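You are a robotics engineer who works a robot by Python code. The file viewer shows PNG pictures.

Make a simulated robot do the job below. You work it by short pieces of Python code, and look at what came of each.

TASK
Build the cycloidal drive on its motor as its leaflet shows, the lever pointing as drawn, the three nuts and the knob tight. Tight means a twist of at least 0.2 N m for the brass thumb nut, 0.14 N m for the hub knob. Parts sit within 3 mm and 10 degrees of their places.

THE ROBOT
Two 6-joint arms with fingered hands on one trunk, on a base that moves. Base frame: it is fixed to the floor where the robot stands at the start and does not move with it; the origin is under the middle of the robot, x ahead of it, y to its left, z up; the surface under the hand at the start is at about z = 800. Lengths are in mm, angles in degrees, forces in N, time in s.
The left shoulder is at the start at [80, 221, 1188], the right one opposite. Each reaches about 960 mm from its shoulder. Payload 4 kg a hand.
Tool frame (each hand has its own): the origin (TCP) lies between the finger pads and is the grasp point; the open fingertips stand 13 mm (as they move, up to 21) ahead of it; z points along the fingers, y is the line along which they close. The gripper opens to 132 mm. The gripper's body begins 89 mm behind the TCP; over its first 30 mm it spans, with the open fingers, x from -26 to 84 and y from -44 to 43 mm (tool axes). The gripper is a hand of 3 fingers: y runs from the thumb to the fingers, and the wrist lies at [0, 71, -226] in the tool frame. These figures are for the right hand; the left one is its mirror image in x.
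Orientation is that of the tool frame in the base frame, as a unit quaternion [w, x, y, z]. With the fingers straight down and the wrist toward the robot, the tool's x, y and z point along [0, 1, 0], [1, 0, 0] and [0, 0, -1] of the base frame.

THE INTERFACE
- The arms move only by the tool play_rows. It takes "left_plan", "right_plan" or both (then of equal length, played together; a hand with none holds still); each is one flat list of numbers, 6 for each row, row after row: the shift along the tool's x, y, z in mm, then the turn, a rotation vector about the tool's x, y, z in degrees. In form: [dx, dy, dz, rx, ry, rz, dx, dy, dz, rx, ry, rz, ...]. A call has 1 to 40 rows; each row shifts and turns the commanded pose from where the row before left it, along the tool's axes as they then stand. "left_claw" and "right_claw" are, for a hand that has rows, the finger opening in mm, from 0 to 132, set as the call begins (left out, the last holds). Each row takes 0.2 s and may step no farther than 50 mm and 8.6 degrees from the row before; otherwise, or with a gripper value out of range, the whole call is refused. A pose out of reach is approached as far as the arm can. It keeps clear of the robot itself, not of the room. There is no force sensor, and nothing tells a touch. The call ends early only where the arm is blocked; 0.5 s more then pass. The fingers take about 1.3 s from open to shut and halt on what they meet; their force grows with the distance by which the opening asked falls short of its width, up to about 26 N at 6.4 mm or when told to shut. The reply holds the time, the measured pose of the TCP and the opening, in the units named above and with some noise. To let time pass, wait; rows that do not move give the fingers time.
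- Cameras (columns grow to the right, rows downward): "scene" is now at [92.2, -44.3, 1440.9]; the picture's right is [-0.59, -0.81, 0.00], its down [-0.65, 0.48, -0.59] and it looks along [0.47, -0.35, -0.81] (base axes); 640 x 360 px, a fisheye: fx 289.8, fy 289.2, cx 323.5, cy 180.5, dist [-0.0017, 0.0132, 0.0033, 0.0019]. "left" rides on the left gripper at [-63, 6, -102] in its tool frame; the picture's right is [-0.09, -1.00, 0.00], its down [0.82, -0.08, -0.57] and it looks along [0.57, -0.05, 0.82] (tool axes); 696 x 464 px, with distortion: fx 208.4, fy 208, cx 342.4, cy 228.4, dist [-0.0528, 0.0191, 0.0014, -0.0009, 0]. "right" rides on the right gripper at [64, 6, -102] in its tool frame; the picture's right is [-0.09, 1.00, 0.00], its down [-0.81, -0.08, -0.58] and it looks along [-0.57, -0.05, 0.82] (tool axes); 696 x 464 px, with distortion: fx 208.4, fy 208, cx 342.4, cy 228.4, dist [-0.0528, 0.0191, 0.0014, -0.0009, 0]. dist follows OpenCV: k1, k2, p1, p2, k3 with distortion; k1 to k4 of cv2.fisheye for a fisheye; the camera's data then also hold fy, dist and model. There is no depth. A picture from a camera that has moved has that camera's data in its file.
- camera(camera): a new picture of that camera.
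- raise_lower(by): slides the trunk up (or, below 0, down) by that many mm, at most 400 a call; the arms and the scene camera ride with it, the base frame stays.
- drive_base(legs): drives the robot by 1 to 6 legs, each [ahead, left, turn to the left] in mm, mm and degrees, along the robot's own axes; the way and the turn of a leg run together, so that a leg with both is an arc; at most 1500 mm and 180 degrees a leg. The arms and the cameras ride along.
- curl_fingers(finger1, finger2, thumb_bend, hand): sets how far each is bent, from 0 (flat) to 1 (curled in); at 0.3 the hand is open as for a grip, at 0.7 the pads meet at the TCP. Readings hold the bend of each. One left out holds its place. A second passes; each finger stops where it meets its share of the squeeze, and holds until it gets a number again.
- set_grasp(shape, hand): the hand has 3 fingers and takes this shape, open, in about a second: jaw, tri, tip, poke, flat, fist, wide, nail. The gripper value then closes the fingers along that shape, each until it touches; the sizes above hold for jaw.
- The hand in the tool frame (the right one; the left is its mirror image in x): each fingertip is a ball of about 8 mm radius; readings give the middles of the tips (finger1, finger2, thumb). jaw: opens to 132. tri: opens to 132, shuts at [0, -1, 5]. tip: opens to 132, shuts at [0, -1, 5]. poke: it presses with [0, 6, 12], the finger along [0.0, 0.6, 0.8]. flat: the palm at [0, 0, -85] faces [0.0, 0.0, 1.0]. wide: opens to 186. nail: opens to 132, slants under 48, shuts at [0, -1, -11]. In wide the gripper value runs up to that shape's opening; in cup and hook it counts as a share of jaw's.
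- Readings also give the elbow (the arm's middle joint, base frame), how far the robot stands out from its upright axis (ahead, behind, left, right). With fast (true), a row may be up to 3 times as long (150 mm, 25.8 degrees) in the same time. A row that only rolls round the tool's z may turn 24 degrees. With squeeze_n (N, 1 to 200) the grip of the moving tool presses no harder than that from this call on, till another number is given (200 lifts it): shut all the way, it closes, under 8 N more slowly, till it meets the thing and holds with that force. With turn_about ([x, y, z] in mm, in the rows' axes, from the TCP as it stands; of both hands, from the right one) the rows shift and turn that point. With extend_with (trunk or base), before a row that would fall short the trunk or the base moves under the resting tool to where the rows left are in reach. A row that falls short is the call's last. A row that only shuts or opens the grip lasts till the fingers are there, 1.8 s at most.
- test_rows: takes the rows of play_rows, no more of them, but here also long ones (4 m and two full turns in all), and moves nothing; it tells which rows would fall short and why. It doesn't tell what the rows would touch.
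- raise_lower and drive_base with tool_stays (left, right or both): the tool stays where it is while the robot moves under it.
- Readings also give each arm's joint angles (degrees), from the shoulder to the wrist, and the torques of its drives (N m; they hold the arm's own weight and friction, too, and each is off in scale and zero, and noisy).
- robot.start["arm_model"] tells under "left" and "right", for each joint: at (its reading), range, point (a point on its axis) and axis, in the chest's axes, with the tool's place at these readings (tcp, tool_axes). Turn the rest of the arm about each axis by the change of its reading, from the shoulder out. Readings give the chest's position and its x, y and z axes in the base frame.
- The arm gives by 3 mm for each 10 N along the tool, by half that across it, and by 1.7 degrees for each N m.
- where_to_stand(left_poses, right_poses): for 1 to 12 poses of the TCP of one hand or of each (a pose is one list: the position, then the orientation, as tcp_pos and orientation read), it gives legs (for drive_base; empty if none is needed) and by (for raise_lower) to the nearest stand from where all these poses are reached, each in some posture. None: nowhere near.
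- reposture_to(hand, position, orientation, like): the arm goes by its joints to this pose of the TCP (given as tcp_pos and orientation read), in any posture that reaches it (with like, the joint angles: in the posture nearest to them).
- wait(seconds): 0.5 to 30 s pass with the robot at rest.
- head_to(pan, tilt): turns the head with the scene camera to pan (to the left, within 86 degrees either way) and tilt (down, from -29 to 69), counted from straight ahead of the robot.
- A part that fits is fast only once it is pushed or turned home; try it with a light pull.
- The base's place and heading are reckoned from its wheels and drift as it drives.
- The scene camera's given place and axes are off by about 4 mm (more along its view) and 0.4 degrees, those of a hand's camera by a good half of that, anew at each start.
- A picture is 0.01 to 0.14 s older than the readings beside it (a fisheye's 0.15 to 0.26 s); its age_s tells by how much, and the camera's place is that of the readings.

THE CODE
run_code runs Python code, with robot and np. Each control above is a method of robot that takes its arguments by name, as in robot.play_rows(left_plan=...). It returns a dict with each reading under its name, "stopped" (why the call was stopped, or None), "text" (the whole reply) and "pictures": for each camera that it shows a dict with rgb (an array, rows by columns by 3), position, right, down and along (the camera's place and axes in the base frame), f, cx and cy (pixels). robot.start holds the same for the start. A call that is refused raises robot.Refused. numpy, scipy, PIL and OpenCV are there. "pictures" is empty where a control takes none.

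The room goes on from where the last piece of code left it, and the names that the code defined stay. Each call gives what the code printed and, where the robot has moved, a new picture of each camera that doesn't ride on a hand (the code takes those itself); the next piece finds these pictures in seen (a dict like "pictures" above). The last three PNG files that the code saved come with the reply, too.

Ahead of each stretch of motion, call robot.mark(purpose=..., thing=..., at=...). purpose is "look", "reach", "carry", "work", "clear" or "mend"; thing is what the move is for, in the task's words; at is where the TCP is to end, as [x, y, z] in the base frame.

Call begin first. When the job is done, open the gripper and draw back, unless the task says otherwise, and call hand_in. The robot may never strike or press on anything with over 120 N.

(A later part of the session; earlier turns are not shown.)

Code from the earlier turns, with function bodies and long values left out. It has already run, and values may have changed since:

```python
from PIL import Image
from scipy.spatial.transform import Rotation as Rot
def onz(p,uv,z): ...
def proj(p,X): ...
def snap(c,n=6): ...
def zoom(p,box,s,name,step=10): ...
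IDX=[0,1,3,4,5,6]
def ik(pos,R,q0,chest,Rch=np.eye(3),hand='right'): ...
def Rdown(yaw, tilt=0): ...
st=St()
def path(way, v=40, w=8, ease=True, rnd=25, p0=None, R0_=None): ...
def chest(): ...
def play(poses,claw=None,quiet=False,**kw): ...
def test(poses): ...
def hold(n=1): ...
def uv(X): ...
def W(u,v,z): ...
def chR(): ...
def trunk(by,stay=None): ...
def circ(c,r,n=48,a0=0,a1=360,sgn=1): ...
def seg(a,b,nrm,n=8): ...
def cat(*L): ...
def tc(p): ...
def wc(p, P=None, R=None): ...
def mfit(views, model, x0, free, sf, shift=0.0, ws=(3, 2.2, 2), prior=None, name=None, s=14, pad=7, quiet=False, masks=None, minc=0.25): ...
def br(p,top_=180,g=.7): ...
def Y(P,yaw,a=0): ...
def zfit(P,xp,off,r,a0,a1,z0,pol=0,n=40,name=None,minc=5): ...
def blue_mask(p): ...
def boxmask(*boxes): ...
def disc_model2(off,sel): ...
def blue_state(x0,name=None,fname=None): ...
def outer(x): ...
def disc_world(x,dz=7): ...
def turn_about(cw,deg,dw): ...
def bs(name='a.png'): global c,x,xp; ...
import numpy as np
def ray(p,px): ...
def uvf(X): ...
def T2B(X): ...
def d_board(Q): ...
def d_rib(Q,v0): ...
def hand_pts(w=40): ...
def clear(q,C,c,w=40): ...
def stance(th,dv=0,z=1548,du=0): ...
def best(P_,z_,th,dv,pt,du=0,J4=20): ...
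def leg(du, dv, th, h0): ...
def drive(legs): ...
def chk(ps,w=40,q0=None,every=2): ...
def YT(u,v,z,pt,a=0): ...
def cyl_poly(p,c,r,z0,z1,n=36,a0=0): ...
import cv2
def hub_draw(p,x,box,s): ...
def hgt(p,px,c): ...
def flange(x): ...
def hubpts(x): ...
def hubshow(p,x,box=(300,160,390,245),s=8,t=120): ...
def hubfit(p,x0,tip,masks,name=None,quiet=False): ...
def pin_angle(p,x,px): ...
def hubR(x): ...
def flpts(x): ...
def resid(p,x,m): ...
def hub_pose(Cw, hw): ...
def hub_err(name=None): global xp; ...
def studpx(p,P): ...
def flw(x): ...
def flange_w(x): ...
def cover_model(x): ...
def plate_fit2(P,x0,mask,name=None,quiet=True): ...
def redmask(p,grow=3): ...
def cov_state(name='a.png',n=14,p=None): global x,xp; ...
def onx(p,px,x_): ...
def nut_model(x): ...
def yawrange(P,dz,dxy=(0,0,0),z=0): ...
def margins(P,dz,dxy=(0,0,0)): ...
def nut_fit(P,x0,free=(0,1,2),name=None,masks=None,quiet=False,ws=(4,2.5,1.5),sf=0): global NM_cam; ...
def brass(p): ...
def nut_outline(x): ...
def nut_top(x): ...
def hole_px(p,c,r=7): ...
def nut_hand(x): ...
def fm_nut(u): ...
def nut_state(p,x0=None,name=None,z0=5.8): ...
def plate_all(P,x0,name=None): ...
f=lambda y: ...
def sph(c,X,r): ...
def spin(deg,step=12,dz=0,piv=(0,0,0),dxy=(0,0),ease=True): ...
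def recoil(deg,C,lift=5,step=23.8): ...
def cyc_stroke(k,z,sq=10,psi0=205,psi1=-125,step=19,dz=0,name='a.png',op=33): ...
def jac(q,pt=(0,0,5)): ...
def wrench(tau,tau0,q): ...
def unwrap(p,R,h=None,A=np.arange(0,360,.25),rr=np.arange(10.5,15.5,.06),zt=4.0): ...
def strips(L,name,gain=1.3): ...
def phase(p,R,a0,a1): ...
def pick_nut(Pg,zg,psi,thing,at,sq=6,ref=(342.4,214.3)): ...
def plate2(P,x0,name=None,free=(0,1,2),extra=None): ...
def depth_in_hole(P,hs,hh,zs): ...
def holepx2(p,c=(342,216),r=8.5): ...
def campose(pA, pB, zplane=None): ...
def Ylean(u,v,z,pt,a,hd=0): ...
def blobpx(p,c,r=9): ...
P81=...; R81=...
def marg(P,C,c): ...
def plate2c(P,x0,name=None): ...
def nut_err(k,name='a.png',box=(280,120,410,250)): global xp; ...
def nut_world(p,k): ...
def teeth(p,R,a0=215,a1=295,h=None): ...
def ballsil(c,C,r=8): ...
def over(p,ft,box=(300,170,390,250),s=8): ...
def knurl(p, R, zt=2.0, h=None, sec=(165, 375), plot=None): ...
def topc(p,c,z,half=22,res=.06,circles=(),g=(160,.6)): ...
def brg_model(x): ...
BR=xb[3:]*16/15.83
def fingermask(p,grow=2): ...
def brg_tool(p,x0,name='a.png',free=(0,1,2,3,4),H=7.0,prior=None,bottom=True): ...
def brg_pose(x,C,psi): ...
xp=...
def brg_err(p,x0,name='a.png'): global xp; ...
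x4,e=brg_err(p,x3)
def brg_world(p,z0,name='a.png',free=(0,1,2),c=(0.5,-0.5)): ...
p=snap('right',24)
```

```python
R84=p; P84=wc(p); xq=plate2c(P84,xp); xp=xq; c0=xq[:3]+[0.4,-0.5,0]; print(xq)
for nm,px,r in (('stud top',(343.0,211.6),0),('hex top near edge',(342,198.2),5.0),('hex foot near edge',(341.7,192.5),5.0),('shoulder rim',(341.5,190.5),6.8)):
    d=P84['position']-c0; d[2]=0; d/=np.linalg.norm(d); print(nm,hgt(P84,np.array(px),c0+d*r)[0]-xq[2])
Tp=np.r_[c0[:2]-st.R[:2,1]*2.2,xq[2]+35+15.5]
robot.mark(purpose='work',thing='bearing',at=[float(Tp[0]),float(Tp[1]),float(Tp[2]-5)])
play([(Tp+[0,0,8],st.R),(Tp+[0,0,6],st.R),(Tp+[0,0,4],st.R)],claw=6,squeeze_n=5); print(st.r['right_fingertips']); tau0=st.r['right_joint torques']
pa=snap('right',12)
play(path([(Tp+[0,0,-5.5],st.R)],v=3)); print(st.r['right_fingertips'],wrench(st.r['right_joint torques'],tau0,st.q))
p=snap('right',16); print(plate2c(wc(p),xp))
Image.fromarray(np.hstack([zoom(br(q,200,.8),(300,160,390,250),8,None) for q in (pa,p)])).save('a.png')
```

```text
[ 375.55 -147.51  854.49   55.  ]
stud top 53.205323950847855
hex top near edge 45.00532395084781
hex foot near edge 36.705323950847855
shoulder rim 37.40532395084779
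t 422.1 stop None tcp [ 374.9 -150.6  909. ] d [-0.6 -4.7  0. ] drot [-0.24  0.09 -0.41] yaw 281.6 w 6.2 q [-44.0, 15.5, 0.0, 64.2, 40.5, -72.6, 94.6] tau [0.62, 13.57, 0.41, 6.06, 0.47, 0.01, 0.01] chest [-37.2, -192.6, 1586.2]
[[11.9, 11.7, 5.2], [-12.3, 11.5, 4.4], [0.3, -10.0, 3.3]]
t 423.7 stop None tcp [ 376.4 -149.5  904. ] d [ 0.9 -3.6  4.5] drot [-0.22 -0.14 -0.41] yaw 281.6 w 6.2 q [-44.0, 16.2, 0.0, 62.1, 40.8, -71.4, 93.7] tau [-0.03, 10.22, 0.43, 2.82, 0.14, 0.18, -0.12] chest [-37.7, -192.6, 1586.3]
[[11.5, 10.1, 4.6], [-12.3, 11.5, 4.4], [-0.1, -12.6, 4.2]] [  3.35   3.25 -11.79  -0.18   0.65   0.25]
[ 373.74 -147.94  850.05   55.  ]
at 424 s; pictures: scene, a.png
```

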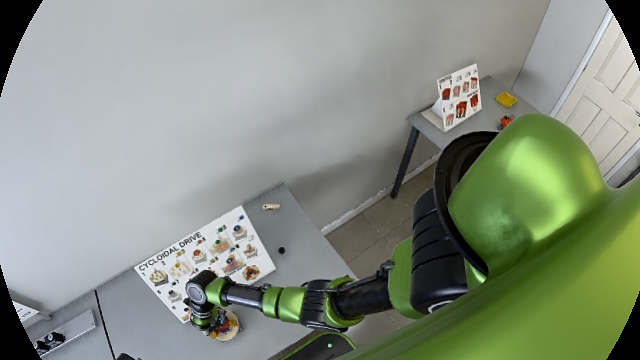

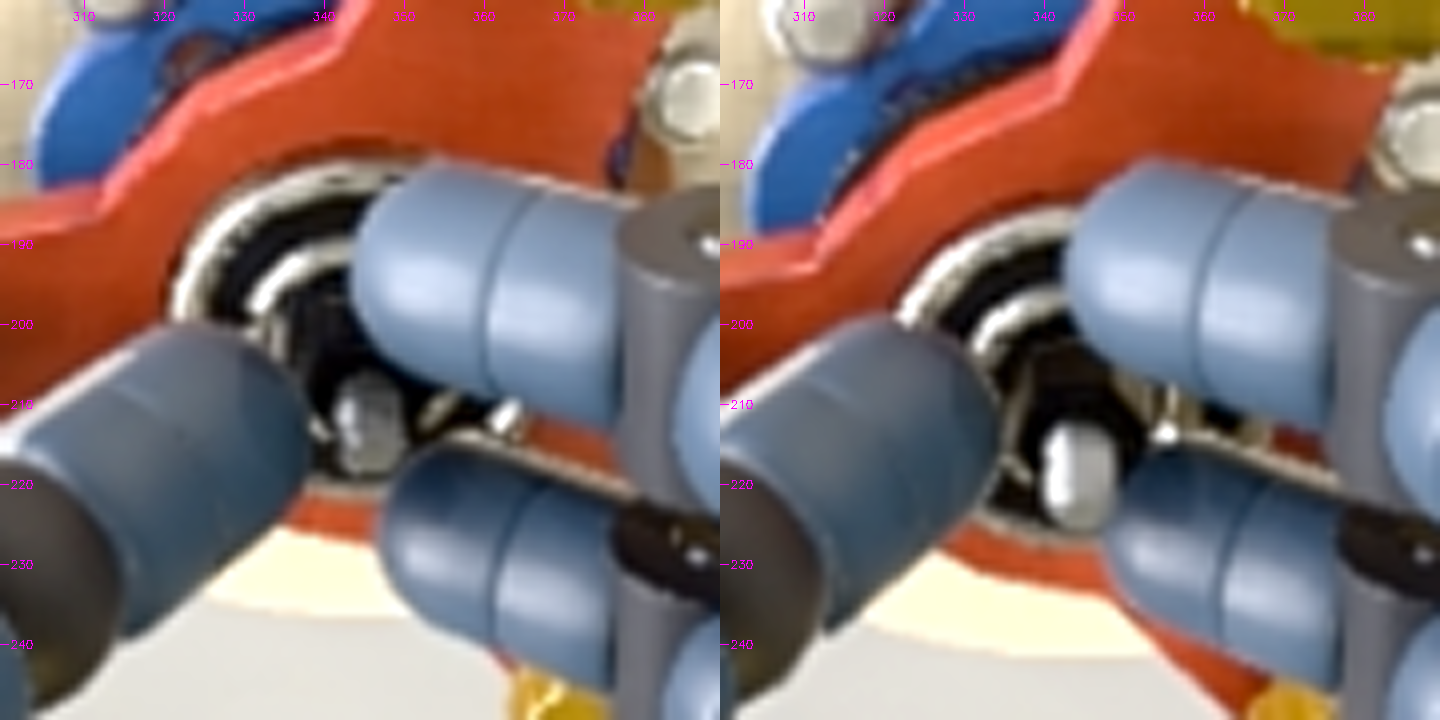

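```python
robot.mark(purpose='clear',thing='bearing',at=[375.5,-147.8,915.0])
play([(st.p+[0,0,4],st.R),(st.p+[0,0,8],st.R)],quiet=True)
play(path([(np.array([375.5,-147.8,915.0]),Rdown(-78))],v=6,w=5),claw=34)
p=snap('right',30); e=brg_world(p,35,None,free=(2,)); e=brg_world(p,35,None); R85=p; P85=wc(p); xq=plate2c(P85,xp); print(xq)
Image.fromarray(np.hstack([zoom(br(q,150,.6),(314,168,370,222),13,None,step=5) for q in (R84,R85)])).save('a.png')
```

```text
t 425.8 stop None tcp [ 375.  -152.7  914.5] d [-0.5 -4.9 -0.5] drot [-0.25  0.2  -0.29] yaw 281.7 w 30.9 q [-43.8, 15.0, 0.0, 65.8, 40.3, -73.6, 95.3] tau [0.24, 14.06, 0.43, 5.9, 0.39, 0.03, 0.04] chest [-38.5, -191.6, 1585.0]
fit [ 375.93 -147.89  889.54] sd [0.07] n [174] med 0.5
bearing top rel. plate [ 0.5  -0.5  35.09]
fit [ 375.17 -147.41  888.05] sd [0.09 0.03 0.19] n [180] med 0.19
bearing top rel. plate [-0.26 -0.02 33.6 ]
[ 375.43 -147.39  854.45   55.  ]
at 426 s; pictures: scene, a.png
```

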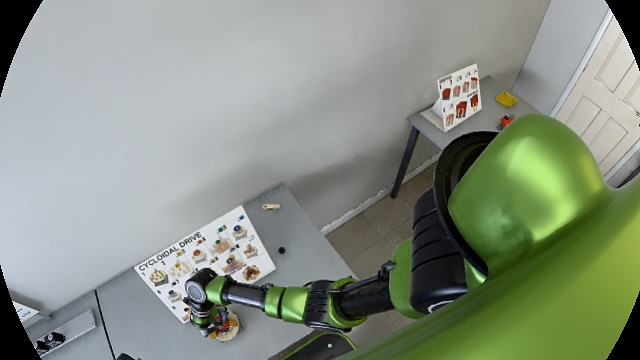

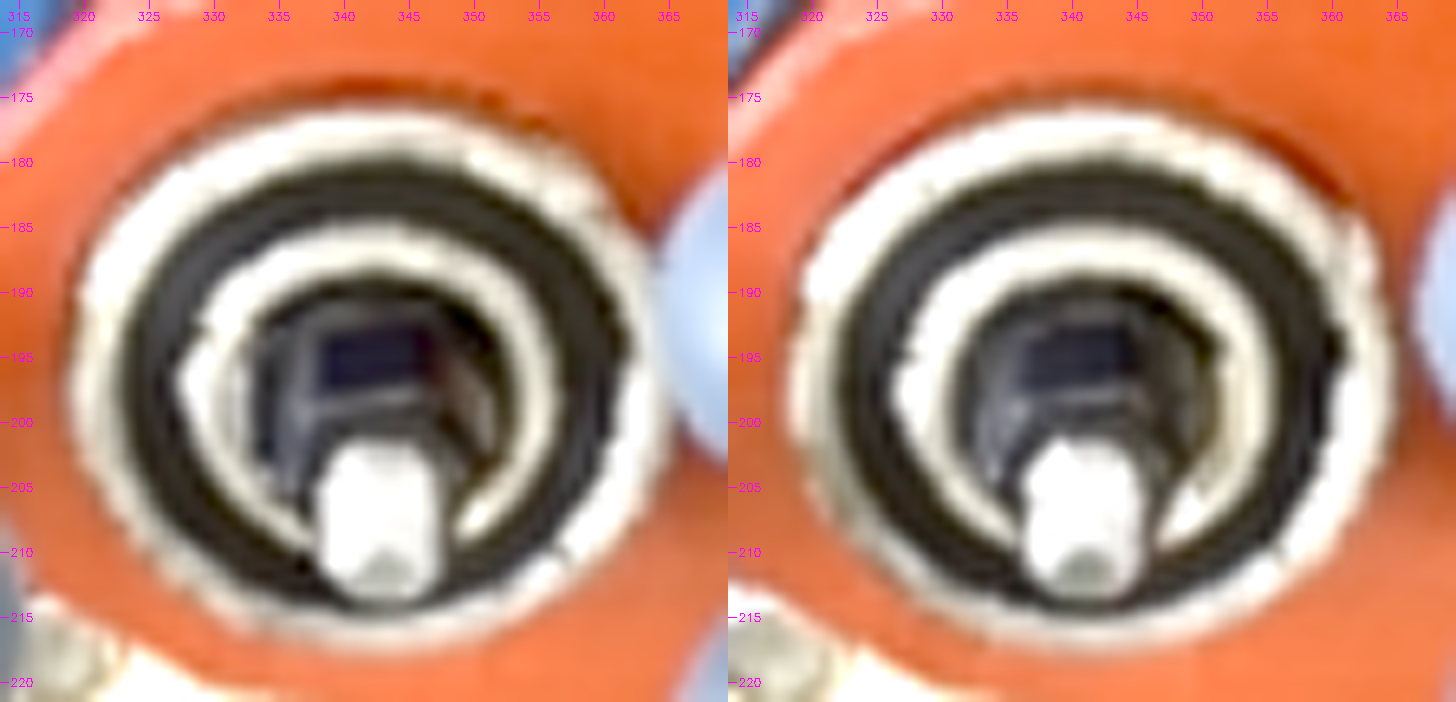

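```python
c0=xq[:3]+[-0.2,0.2,0]
im1=topc(P85,c0,c0[2]+42.5,half=14,res=.04,g=(110,.6)); Image.fromarray(im1).save('a.png')
# lever from the picture taken behind the leaflet
zoom(br(R81,220,.9),(65,80,165,150),12,'b.png')
Lh=onz(P81,np.array([139.0,129.3]),806); La=onz(P81,np.array([97.3,106.8]),806); Lb=onz(P81,np.array([83.7,99.6]),806); print(Lh,La,Lb,np.degrees(np.arctan2(*(Lb-Lh)[1::-1]))%360,np.linalg.norm(Lb-Lh))
G0=np.array([597.5,-617.5,0])+20*np.array([np.cos(np.radians(221)),np.sin(np.radians(221)),0]); print(G0,uv(G0))
st.C,st.c=chR(),chest()
for dz in (-100,-120,-140,-160):
    q,e=ik(G0+[0,0,812],Rdown(131),[0,40,0,30,-20,-50,-150],st.c+[0,0,dz],st.C); print(dz,q[IDX].round(),round(e,1),clear(q,st.C,st.c+[0,0,dz],36))
HP=np.r_[xq[:2]+20*np.array([np.cos(np.radians(162)),np.sin(np.radians(162))]),0]
for dz in (0,-20,-40,-60):
    out=[]
    for z in (903,915,928):
        q,e=ik(HP+[0,0,z],Rdown(72),[-55,25,0,50,-20,-100,-35],st.c+[0,0,dz],st.C); out.append((q[IDX].round().astype(int).tolist(),round(e,1)))
    print(dz,out)
print(st.r['left_tcp_pos'])
```

```text
[ 599.79 -622.6   806.  ] [ 568.23 -650.8   806.  ] [ 559.34 -658.91  806.  ] 221.9106632156947 54.35014765135763
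[ 582.41 -630.62    0.  ] [ 749. -420.    0.]
-100 [  -2.   46.   12.  -46.  -29. -111.] 13.7 {'hand': np.float64(67.0), 'arm': np.float64(28.0), 'wall': np.float64(34.0)}
-120 [  -3.   48.   12.  -42.  -32. -115.] 3.9 {'hand': np.float64(73.0), 'arm': np.float64(31.0), 'wall': np.float64(27.0)}
-140 [  -3.   42.   28.  -34.  -40. -125.] 0.0 {'hand': np.float64(75.0), 'arm': np.float64(32.0), 'wall': np.float64(24.0)}
-160 [  -3.   39.   38.  -30.  -46. -131.] 0.0 {'hand': np.float64(75.0), 'arm': np.float64(32.0), 'wall': np.float64(24.0)}
0 [([-58, 33, 35, -20, -103, -30], np.float64(0.0)), ([-58, 31, 41, -20, -106, -31], np.float64(0.0)), ([-58, 30, 46, -21, -110, -32], np.float64(0.0))]
-20 [([-58, 30, 44, -21, -108, -32], np.float64(0.0)), ([-58, 29, 48, -21, -111, -33], np.float64(0.0)), ([-58, 28, 52, -21, -114, -34], np.float64(0.0))]
-40 [([-58, 28, 50, -21, -113, -34], np.float64(0.0)), ([-58, 28, 54, -22, -115, -35], np.float64(0.9)), ([-58, 27, 55, -22, -115, -36], np.float64(10.8))]
-60 [([-58, 28, 54, -22, -115, -35], np.float64(7.0)), ([-58, 27, 56, -22, -115, -37], np.float64(16.0)), ([-58, 26, 58, -23, -115, -38], np.float64(25.5))]
[357.8, 131.8, 1029.8]
at 426 s; pictures: a.png, b.png
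```

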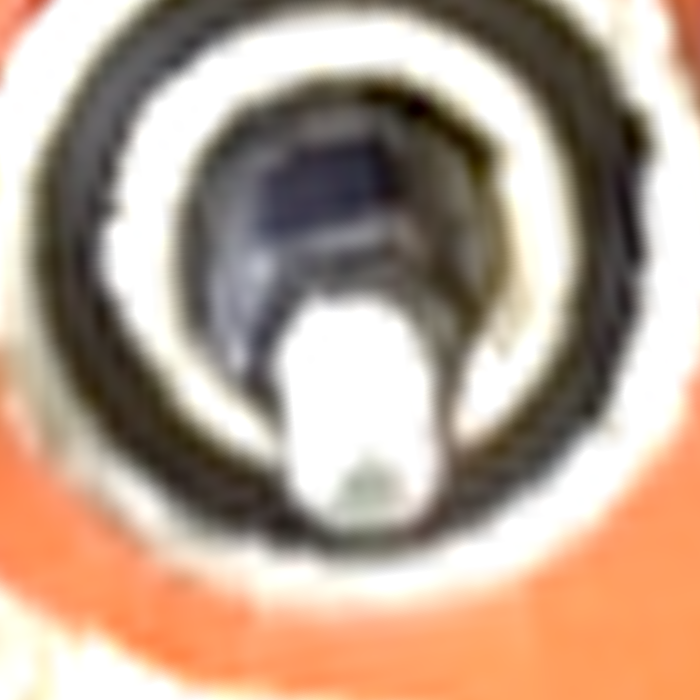

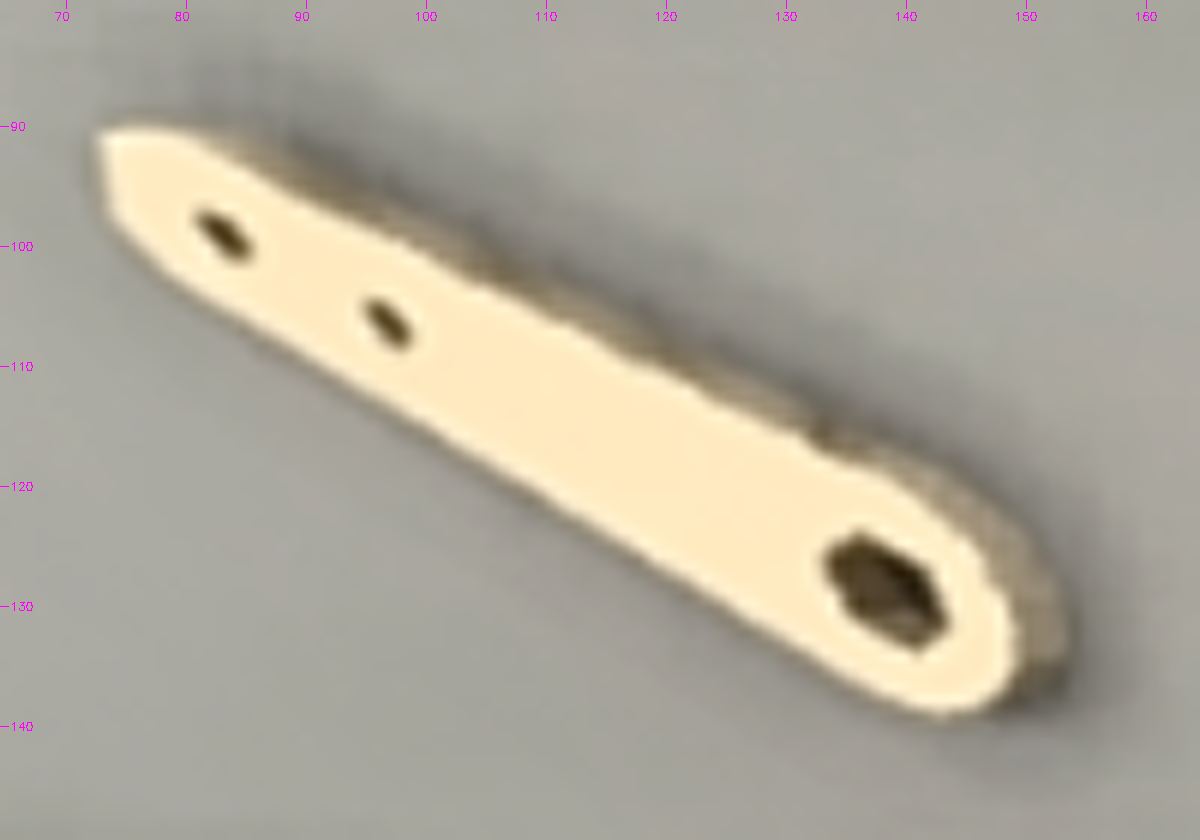

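```python
G0=np.array([583.5,-631.0,0])
way=[(st.p+[0,-4,14],Rdown(-74)),Y(W(425,-150,925),-55,4),Y(W(480,-330,905),-30,10),Y(W(560,-420,905),15,6),Y(W(650,-435,940),75,0),(G0+[0,0,985],Rdown(131))]
ps=path(way,v=45,w=12); w_,mn=chk(ps,36,None,1); t=test(ps); print(t[:200])
```

```text
0 [405. -35. 929.] 305 [-43.  15.  68.  40. -79.  92.] e 0.0 j 6 [104, 174, 335]
1 [413. -79. 927.] 312 [-38.  12.  73.  40. -87.  82.] e 0.0 j 9 [96, 165, 325]
2 [ 420. -123.  926.] 319 [-33.   9.  76.  39. -93.  73.] e 0.0 j 10 [89, 157, 316]
3 [ 430. -166.  923.] 325 [-28.   7.  78.  36. -99.  63.] e 0.0 j 10 [80, 147, 306]
4 [ 443. -209.  918.] 331 [ -23.    6.   79.   31. -104.   53.] e 0.0 j 10 [67, 137, 296]
5 [ 456. -251.  914.] 337 [ -18.    6.   79.   26. -108.   42.] e 0.0 j 11 [55, 127, 286]
6 [ 469. -293.  909.] 343 [ -13.    6.   78.   20. -110.   31.] e 0.0 j 11 [43, 118, 277]
7 [ 483. -331.  905.] 349 [  -8.    7.   76.   14. -111.   19.] e 0.0 j 12 [31, 113, 266]
8 [ 504. -357.  905.] 361 [  -6.   11.   71.    5. -113.    5.] e 0.0 j 14 [25, 94, 240]
9 [ 524. -380.  905.] 373 [  -5.   15.   66.   -5. -113.   -8.] e 0.0 j 13 [32, 80, 216]
10 [ 545. -404.  905.] 25 [  -4.   18.   60.  -14. -110.  -21.] e 0.0 j 13 [43, 70, 197]
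11 [ 565. -419.  908.] 37 [  -4.   22.   56.  -21. -106.  -32.] e 0.0 j 11 [51, 64, 181]
12 [ 583. -424.  914.] 49 [  -4.   24.   53.  -27. -102.  -42.] e 0.0 j 11 [51, 60, 168]
13 [ 601. -427.  921.] 60 [ -5.  26.  51. -32. -97. -53.] e 0.0 j 10 [51, 58, 157]
14 [ 618. -430.  928.] 72 [ -5.  28.  49. -36. -92. -62.] e 0.0 j 10 [54, 59, 148]
15 [ 636. -433.  935.] 84 [ -5.  29.  47. -39. -86. -72.] e 0.0 j 10 [59, 63, 140]
16 [ 655. -433.  943.] 96 [ -5.  31.  46. -41. -80. -82.] e 0.0 j 10 [64, 68, 127]
17 [ 676. -431.  952.] 108 [ -5.  31.  47. -41. -73. -92.] e 0.0 j 10 [70, 76, 106]
18 [ 697. -428.  961.] 119 [  -4.   32.   46.  -40.  -66. -102.] e 0.0 j 10 [71, 86, 85]
19 [ 718. -425.  971.] 131 [  -4.   34.   45.  -37.  -59. -113.] e 0.0 j 11 [73, 98, 63]
20 [ 739. -421.  980.] 143 [  -3.   36.   43.  -32.  -52. -126.] e 0.0 j 13 [77, 111, 36]
21 [ 750. -420.  985.] 149 [  -3.   38.   42.  -29.  -48. -133.] e 0.0 j 7 [81, 119, 23]
min {'hand': np.float64(25.0), 'arm': np.float64(58.0), 'wall': np.float64(23.0)} worst 0.0
every row is in reach
right fingertips at the last pose, as now bent (base frame): [[555.0, -626.0, 980.0], [573.0, -610.0, 980.0], [597.0, -656.0, 981.0]]
at 426 s; pictures: scene
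```

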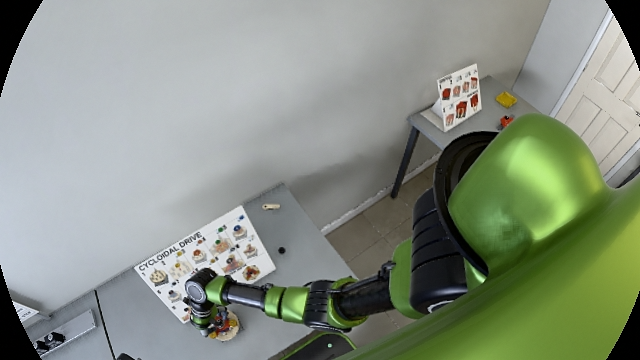

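```python
way=[(st.p+[0,-4,14],Rdown(-74)),Y(W(422,-150,925),-57,5),Y(W(472,-365,900),-32,13),Y(W(565,-440,905),15,7),Y(W(650,-440,940),75,0),(G0+[0,0,985],Rdown(131))]
ps=path(way,v=45,w=12); w_,mn=chk(ps,36,None,0); t=test(ps); print(t[:60])
if 'every row' in t and mn['hand']>35:
    robot.mark(purpose='reach',thing='lever',at=[float(G0[0]),float(G0[1]),813.0])
    play(ps,claw=36,fast=True)
    p=snap('right',8); P=wc(p); R86=p; P86=P
    print(proj(P,np.array([[599.8,-620,806],[559.3,-656,806]])))
    Image.fromarray(cv2.resize(br(p,220,.8)['rgb'],None,fx=2,fy=2,interpolation=cv2.INTER_CUBIC)).save('a.png')
```

```text
min {'hand': np.float64(46.0), 'arm': np.float64(65.0), 'wall': np.float64(23.0)} worst 0.0
every row is in reach
right fingertips at the last pose, as 
t 431.4 stop None tcp [ 580.8 -636.4  984.5] d [-2.7 -5.4 -0.5] drot [-0.13 -0.29 -0.4 ] yaw 130.6 w 35.3 q [-2.2, 36.0, 0.0, 44.8, -28.4, -49.3, -133.3] tau [0.13, 19.68, 0.49, 6.34, -0.35, 0.18, 0.02] chest [-36.0, -193.8, 1585.1]
[[341.6  160.01]
 [336.82 115.9 ]]
at 431 s; pictures: scene, a.png
```

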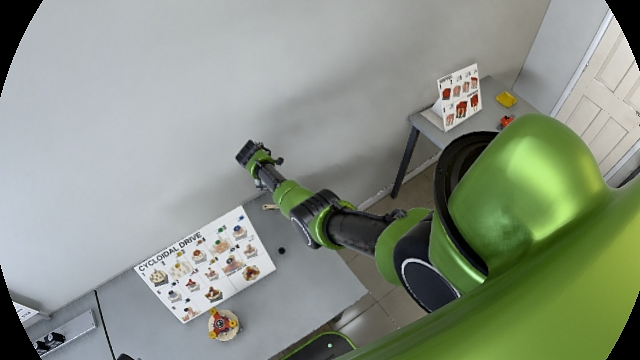

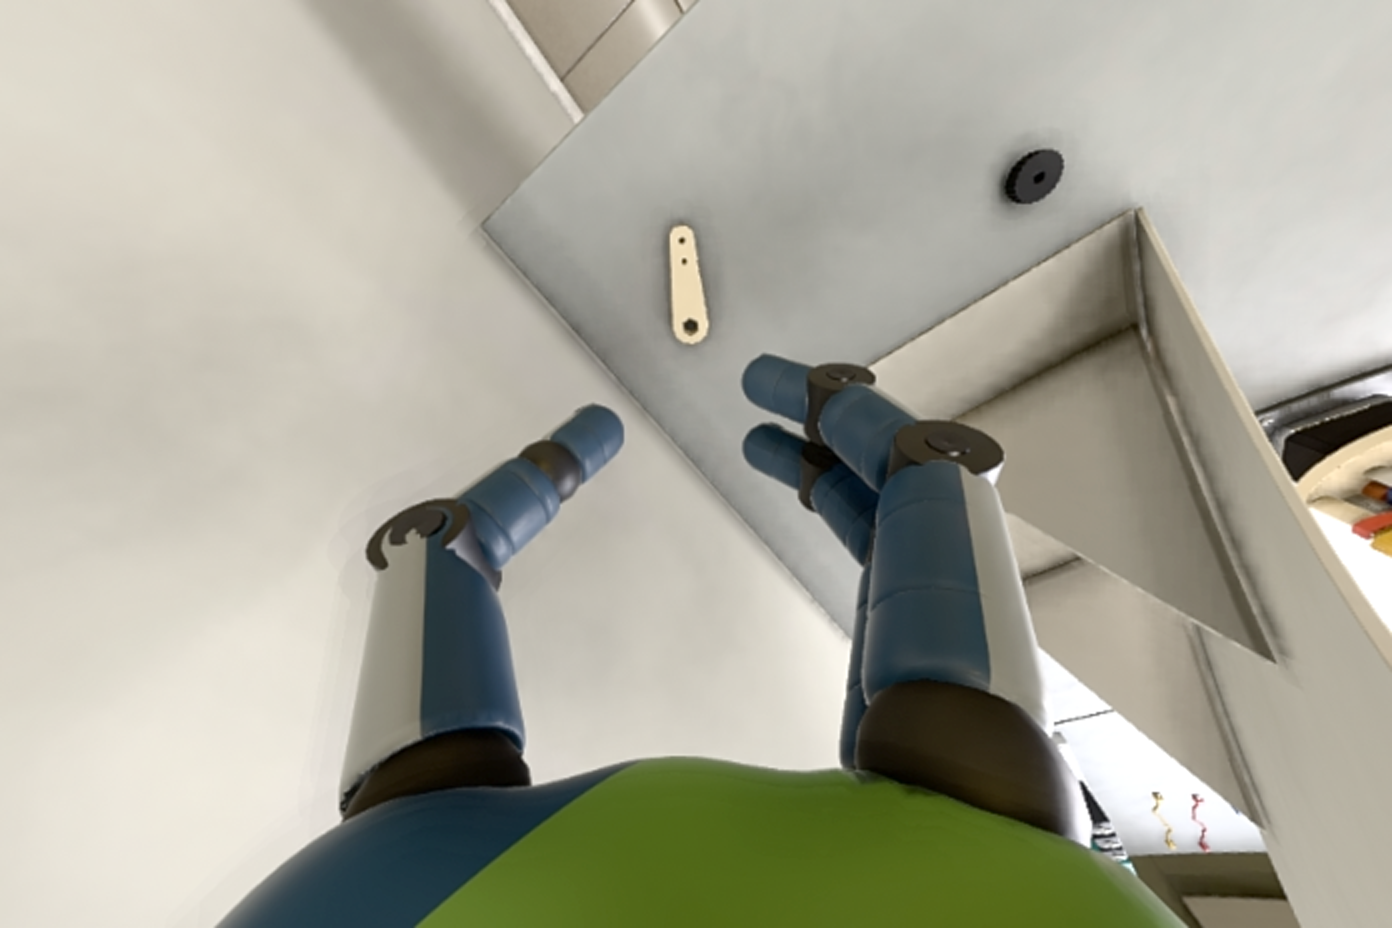

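```python
Lh=onz(P,np.array([345.2,163.0]),806); Lb=onz(P,np.array([341.0,120.2]),806); print(Lh,Lb,np.degrees(np.arctan2(*(Lb-Lh)[1::-1]))%360,np.linalg.norm(Lb-Lh))
print('wall',uv(onz(P,np.array([242.,114]),799)),uv(onz(P,np.array([424.,319]),799)))
print('knob',onz(P,np.array([519.3,88.7]),808))
for dz in (-35,-70,-105,-140): print(clear(st.q,st.C,chest()+[0,0,dz],36))
r=trunk(-140); print(r['left_tcp_pos'])
p=snap('right',20); P=wc(p); R87=p; P87=P
zoom(br(p,220,.8),(300,110,400,240),8,'a.png')
```

```text
[ 600.28 -613.65  806.  ] [ 560.24 -649.12  806.  ] 221.5383711414127 53.49183013248799
wall [ 828. -523.  799.] [831.  35. 799.]
knob [ 412.11 -503.67  808.  ]
{'hand': np.float64(95.0), 'arm': np.float64(93.0), 'wall': np.float64(24.0)}
{'hand': np.float64(80.0), 'arm': np.float64(67.0), 'wall': np.float64(24.0)}
{'hand': np.float64(69.0), 'arm': np.float64(46.0), 'wall': np.float64(24.0)}
{'hand': np.float64(69.0), 'arm': np.float64(34.0), 'wall': np.float64(24.0)}
t 433.7 stop None tcp [ 580.  -635.5  845. ] d [-3.5 -4.5  0. ] drot [-0.07 -0.15 -0.4 ] yaw 130.6 w 35.3 q [-2.2, 36.3, 0.0, 44.1, -28.5, -49.2, -133.2] tau [0.6, 20.79, 0.5, 5.94, -0.38, 0.36, 0.04] chest [-37.4, -194.8, 1446.4]
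[357.7, 130.3, 889.4]
at 434 s; pictures: scene, a.png
```

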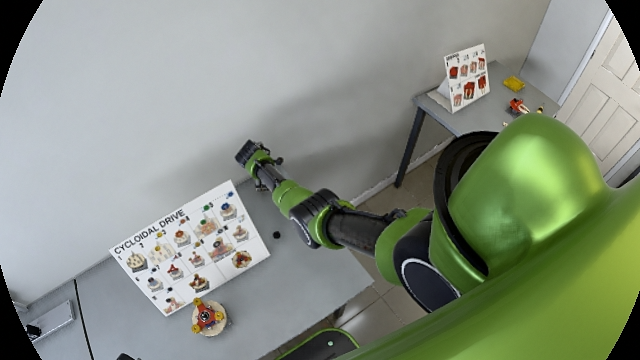

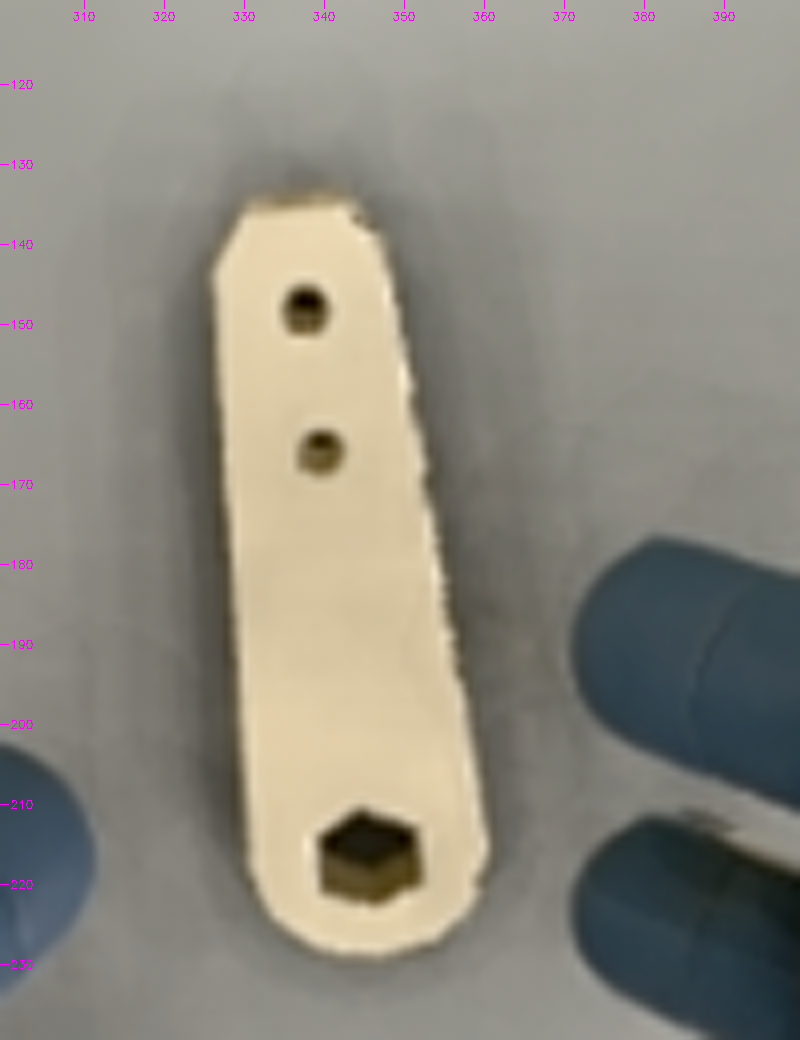

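```python
LV=dict(rb=12.0,w1=7.3,a1=56.,h1=42.,h2=54.,rh=1.9,R=6.1,H=7.0)
def lever_local(g,bottom=None):
    # +x toward the narrow end, z up, origin at the hex centre on the top face
    rb,w1,a1,h1,h2,rh,R,H=g; L=[]
    for s in (1,-1):
        d=np.array([a1,s*(w1-rb),0]); n=np.array([(rb-w1),s*a1,0]); n/=np.linalg.norm(n); L.append(seg(np.array([0,s*rb,0])+d*.05,np.array([0,s*rb,0])+d*.97,n,26))
    L.append(circ([0,0,0],rb,24,95,265)); L.append(circ([h1,0,0],rh,10,sgn=-1)); L.append(circ([h2,0,0],rh,10,sgn=-1))
    for k in range(6):
        a,b=[R*np.array([np.cos(t),np.sin(t),0]) for t in np.radians([60*k,60*k+60])]; n=-(a+b)/np.linalg.norm(a+b); L.append(seg(a+(b-a)*.12,a+(b-a)*.88,n,4))
    if bottom is not None:
        for k in bottom:
            a,b=[np.r_[R*np.cos(t),R*np.sin(t),-H] for t in np.radians([60*k,60*k+60])]; n=-(a+b)*[1,1,0]; n/=np.linalg.norm(n); L.append(seg(a+(b-a)*.2,a+(b-a)*.8,n,4))
    return cat(*L)
def lever_world(x):
    X,N=lever_local(x[4:],bottom=(2,3)); R=Rot.from_euler('z',x[3],degrees=True).as_matrix(); return X@R.T+x[:3],N@R.T
Lh=onz(P,np.array([345.8,216.6]),805.5); Lb=onz(P,np.array([337.7,148.2]),805.5); hd=np.degrees(np.arctan2(*(Lb-Lh)[1::-1]))%360; print(Lh,hd,np.linalg.norm(Lb-Lh))
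x0=np.r_[Lh,hd,list(LV.values())]
xl=mfit([P],lever_world,x0,[0,1,3,4,5,7,8,9,10,11],0,ws=(3,2,1.5),name='a.png',s=12)
xl=mfit([P],lever_world,xl,[0,1,3,4,5,7,8,9,10,11],0,ws=(2,1.5),name='a.png',s=12)
for z in (803,805,807): print(z,onz(P86,np.array([345.2,163.0]),z).round(1),onz(P,np.array([345.8,216.6]),z).round(1),np.linalg.norm(onz(P86,np.array([341.0,120.2]),z)-onz(P86,np.array([345.2,163.0]),z)).round(2),np.linalg.norm(onz(P,np.array([337.7,148.2]),z)-onz(P,np.array([345.8,216.6]),z)).round(2))
```

```text
[ 600.47 -614.96  805.5 ] 221.8796254054902 53.66631440052179
fit [ 600.78 -614.92  805.5   221.72   11.88    7.31   56.     41.71   53.74    1.96    6.02    7.15] sd [0.06 0.05 0.07 0.05 0.06 0.11 0.1  0.04 0.06 0.22] n [128] med 0.11
fit [ 600.78 -614.92  805.5   221.72   11.88    7.31   56.     41.71   53.75    1.96    6.02    7.15] sd [0.06 0.05 0.07 0.05 0.06 0.11 0.1  0.04 0.06 0.22] n [128] med 0.11
803 [ 601.  -613.1  803. ] [ 601.7 -614.   803. ] 54.06 54.61
805 [ 600.5 -613.5  805. ] [ 600.7 -614.8  805. ] 53.68 53.85
807 [ 600.  -613.8  807. ] [ 599.7 -615.5  807. ] 53.3 53.1
at 434 s; pictures: a.png
```

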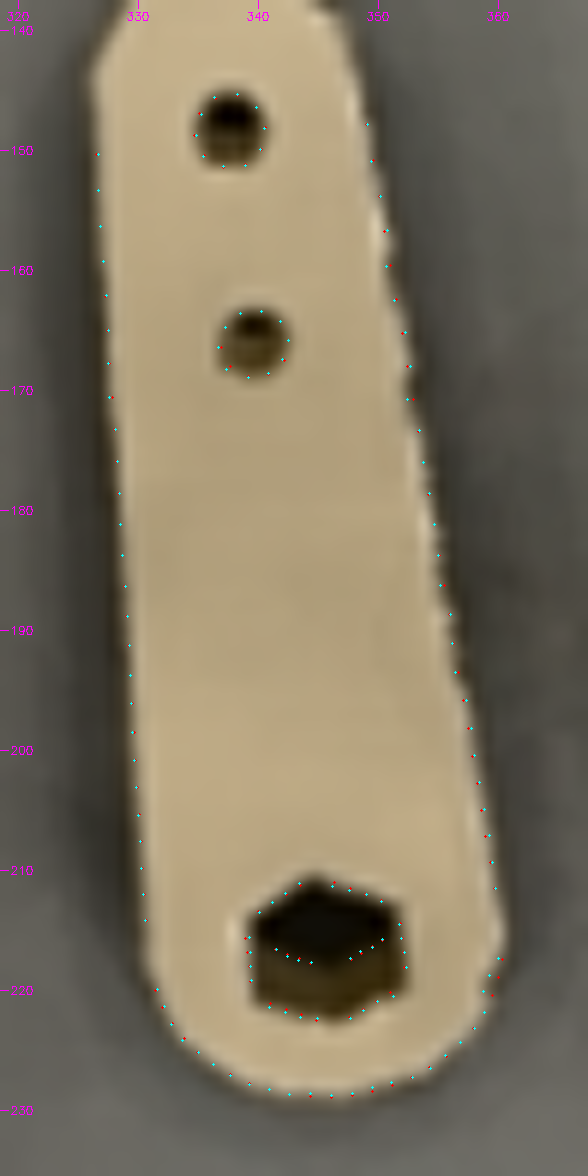

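```python
LG=xl[4:].copy(); LG[[0,1,3,4,5,6,7]]*=54/53.75; LG[7]=7.0; print(LG)
Lh=np.array([601.05,-614.7]); hd=221.7; ax=np.array([np.cos(np.radians(hd)),np.sin(np.radians(hd))]); Rg=Rdown(hd-90)
Gg=Lh+20*ax+Rg[:2,1]*0.4
ps=path([(np.r_[Gg,824],Rg),(np.r_[Gg,812.6],Rg)],v=8); st.C,st.c=chR(),chest(); w_,mn=chk(ps,36,None,0); t=test(ps); print(t[:60])
def lever_tool(p,x0,name='a.png',free=(0,1,2,3,4,5),prior=None,bottom=(2,3)):
    # x: hex centre on the top face in the tool frame, rotation vector (deg) from the aligned pose
    def m(x):
        X,N=lever_local(LG,bottom=bottom); R=lever_R(x); return X@R.T+x[:3],N@R.T
    c=tc(p); x=np.array(x0,float)
    for i in range(2): x=mfit([c],m,x,list(free),0,ws=(3,2,1.5) if i==0 else (2,1.5),name=name,s=10,masks=[fingermask(p)],prior=prior,quiet=i==0)
    return x
def lever_R(x): return Rot.from_rotvec(np.radians(x[3:6])).as_matrix()@np.diag([1.,-1,-1])
if 'every row' in t:
    robot.mark(purpose='reach',thing='lever',at=[float(Gg[0]),float(Gg[1]),812.6])
    play(ps); p=snap('right',16); xt=lever_tool(p,[-20,-.4,8,0,0,0],free=(0,1,2,5)); print(st.r['right_fingertips'])
```

```text
[11.93  7.34 56.   41.9  54.    1.97  6.05  7.  ]
min {'hand': np.float64(66.0), 'arm': np.float64(28.0), 'wall': np.float64(22.0)} worst 0.0
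every row is in reach
right fingertips at the last pose, as 
t 435.5 stop None tcp [ 582.9 -633.7  814.6] d [-3. -6.  2.] drot [ 0.03  0.26 -0.59] yaw 131.1 w 36.1 q [-2.5, 41.0, 0.0, 30.0, -33.0, -41.0, -126.8] tau [0.84, 19.69, 0.43, 4.6, -0.11, 0.29, 0.05] chest [-38.0, -193.6, 1445.7]
fit [-20.01  -0.32   8.92   0.     0.    -0.17] sd [0.08 0.04 0.13 0.06] n [128] med 0.16
[[11.6, 26.5, 5.5], [-12.2, 26.1, 6.1], [0.2, -26.9, 4.0]]
at 435 s; pictures: scene, a.png
```

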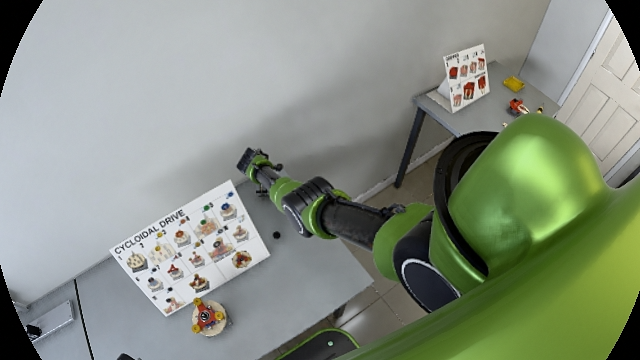

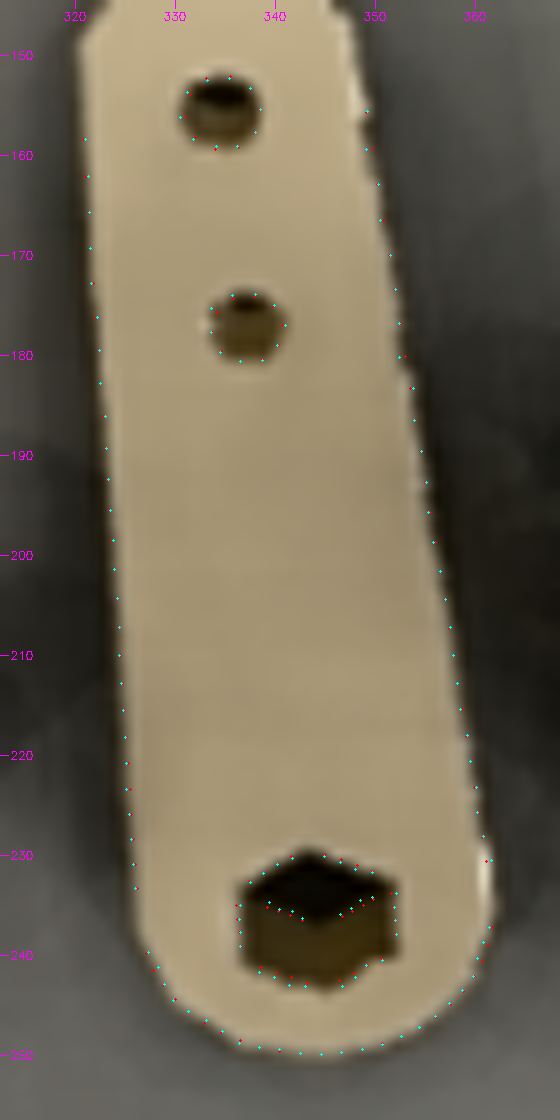

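```python
play([(st.p+[0,0,0.6],st.R)]*4,claw=0,squeeze_n=10); p1=snap('right',12); print(st.r['right_fingertips']); x1=lever_tool(p1,xt,None)
robot.mark(purpose='carry',thing='lever',at=[356.3,-141.3,905.0])
play(path([(st.p+[0,0,14],st.R)],v=5),claw=0,squeeze_n=7); p2=snap('right',16); print(st.r['right_fingertips']); x2=lever_tool(p2,x1+[0,-1,2,-6,0,0],'b.png')
Image.fromarray(np.hstack([zoom(br(q,200,.8),(290,135,400,260),6,None) for q in (p1,p2)])).save('a.png')
```

```text
t 437.1 stop None tcp [ 584.3 -633.3  813.3] d [-1.6 -5.6  0.1] drot [-0.08  0.21 -0.59] yaw 131.1 w 18.2 q [-2.5, 40.8, 0.0, 30.2, -33.1, -41.0, -126.7] tau [0.68, 19.55, 0.33, 4.58, -0.29, 0.16, 0.0] chest [-37.6, -193.7, 1445.6]
[[11.9, 15.0, 5.4], [-11.8, 16.0, 4.6], [-0.4, -17.5, 2.8]]
fit [-20.21  -1.89   8.48   0.4   -0.31   2.2 ] sd [0.14 0.05 0.21 0.74 0.29 0.07] n [110] med 0.18
t 438.3 stop None tcp [ 581.3 -631.9  827.6] d [-4.6 -4.2  0.4] drot [-0.08  0.21 -0.59] yaw 131.1 w 14.1 q [-2.5, 38.4, 0.0, 37.0, -30.7, -44.8, -130.1] tau [0.61, 20.37, 0.39, 6.05, -0.23, 0.16, -0.03] chest [-37.2, -193.9, 1445.6]
[[11.7, 11.6, 4.0], [-11.9, 12.4, 4.5], [-0.6, -13.3, 3.7]]
fit [-16.21  -4.39   5.69 -18.56   6.09   4.66] sd [0.31 0.06 0.43 0.68 0.41 0.16] n [73] med 0.27
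at 438 s; pictures: scene, b.png, a.png
```

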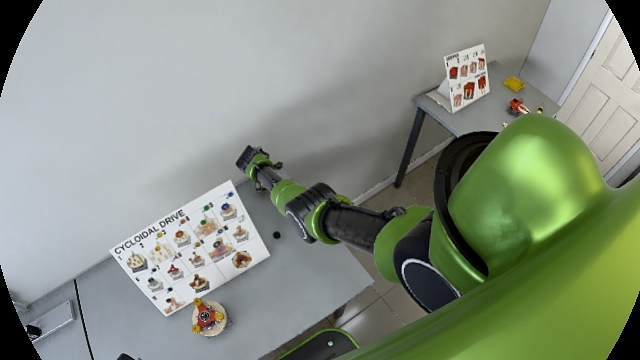

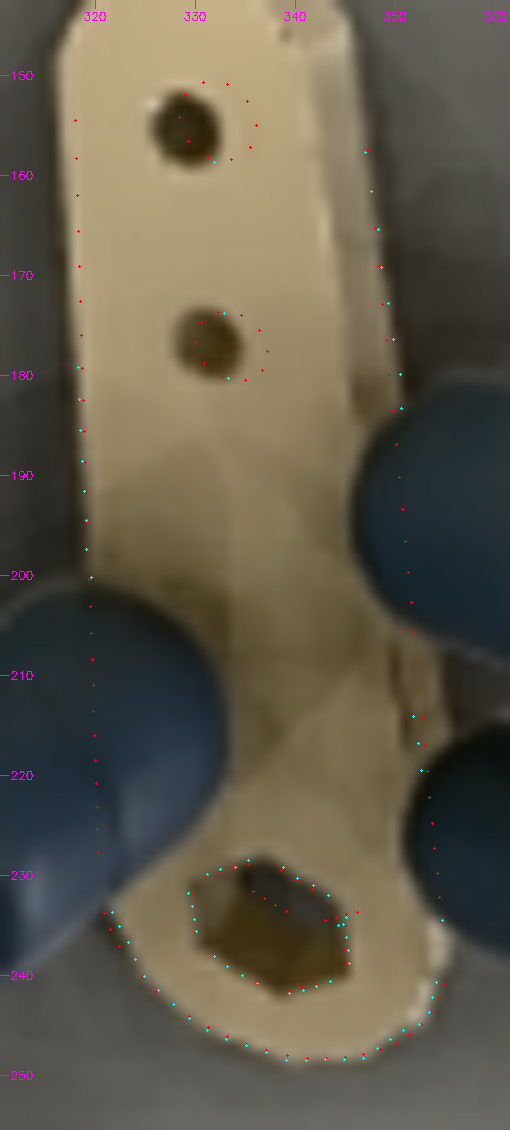

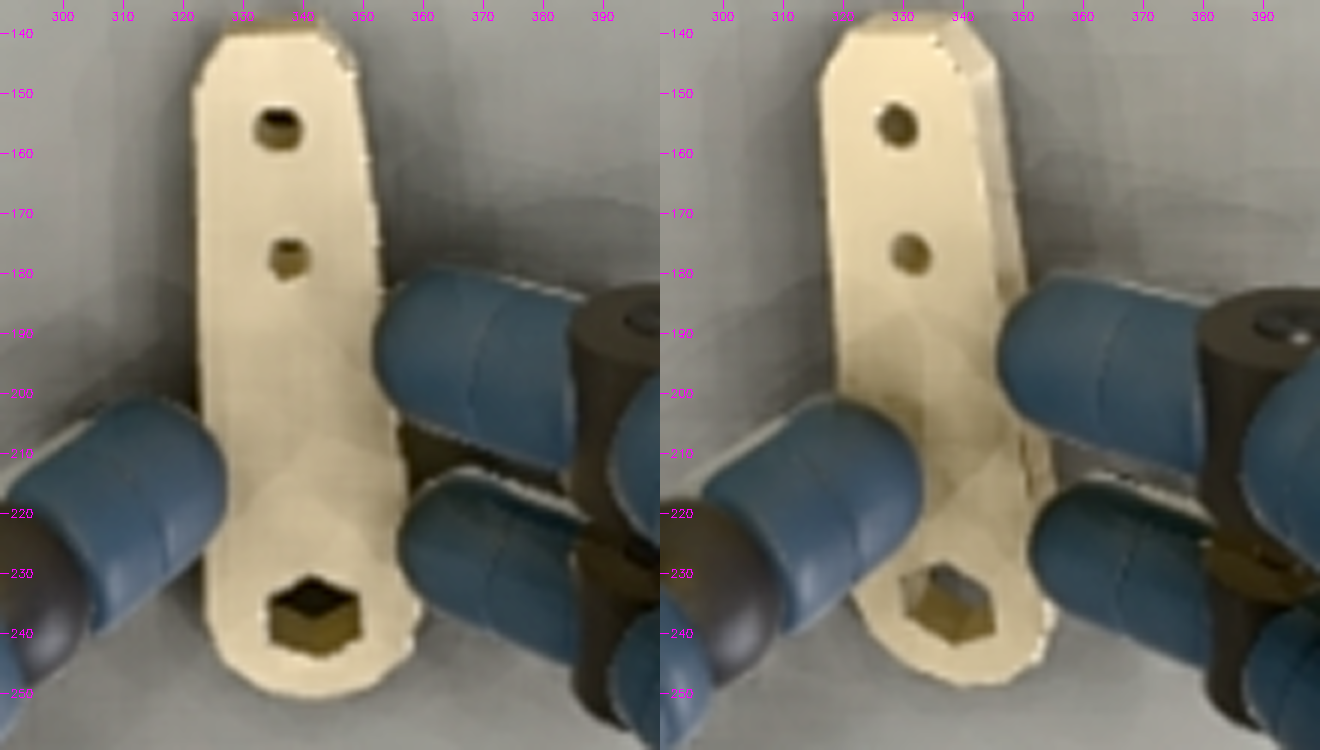

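```python
def lever_local2(g):
    rb,w1,a1,h1,h2,rh,R,H=g; L=[]
    for s,z in ((1,0),(-1,-H)):
        d=np.array([a1,s*(w1-rb),0]); n=np.array([(rb-w1),s*a1,0]); n/=np.linalg.norm(n); L.append(seg(np.array([0,s*rb,z])+d*.05,np.array([0,s*rb,z])+d*.97,n,26))
    L.append(circ([0,0,0],rb,18,95,215)); L.append(circ([h1,0,0],rh,14,sgn=-1)); L.append(circ([h2,0,0],rh,14,sgn=-1))
    for k in range(6):
        a,b=[R*np.array([np.cos(t),np.sin(t),0]) for t in np.radians([60*k,60*k+60])]; n=-(a+b)/np.linalg.norm(a+b); L.append(seg(a+(b-a)*.12,a+(b-a)*.88,n,4))
    return cat(*L)
def lever_tool2(p,x0,name='a.png',free=(0,1,2,3,4,5),prior=None):
    def m(x):
        X,N=lever_local2(LG); R=lever_R(x); return X@R.T+x[:3],N@R.T
    c=tc(p); x=np.array(x0,float)
    for i in range(2): x=mfit([c],m,x,list(free),0,ws=(3,2,1.5) if i==0 else (2,1.5),name=name,s=10,masks=[fingermask(p)],prior=prior,quiet=i==0)
    return x
p2=snap('right',24); x2=lever_tool2(p2,[-19.5,-4.2,10.3,-20,0,1.5])
def lever_pose(x,C,hd,f=1.0):
    # tool pose that puts the hex's bottom centre at C, the lever level (share f) and at heading hd
    xx=np.array(x,float); b=xx[:3]+lever_R(xx)@[0,0,-7.]; xx[3:5]*=f
    R=Rot.from_euler('z',hd,degrees=True).as_matrix()@lever_R(xx).T; return (np.array(C,float)-R@b,R)
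HUB=np.array([375.3,-147.3,854.4])
for f in (1,.75,.5,0):
    for dz in (140,):
        out=[]
        for h in (38,56):
            T=lever_pose(x2,HUB+[0,0,h],160.5,f); q,e=ik(T[0],T[1],[-55,25,0,50,-20,-100,-35],chest()+[0,0,dz],chR()); out.append((q[IDX].round().astype(int).tolist(),round(float(e),1)))
        print(f,dz,out)
```

```text
fit [-19.99  -4.72  10.85 -19.22   0.31   1.32] sd [0.13 0.06 0.19 0.51 0.26 0.1 ] n [99] med 0.09
1 140 [([-62, 45, 12, -24, -103, -23], 38.1), ([-62, 46, 12, -25, -106, -24], 30.7)]
0.75 140 [([-61, 45, 12, -23, -101, -23], 25.5), ([-61, 46, 12, -23, -104, -24], 18.1)]
0.5 140 [([-61, 45, 12, -22, -99, -24], 13.0), ([-61, 46, 12, -22, -102, -25], 5.6)]
0 140 [([-59, 33, 37, -20, -104, -30], 0.0), ([-59, 30, 44, -20, -109, -31], 0.0)]
at 438 s; pictures: a.png
```

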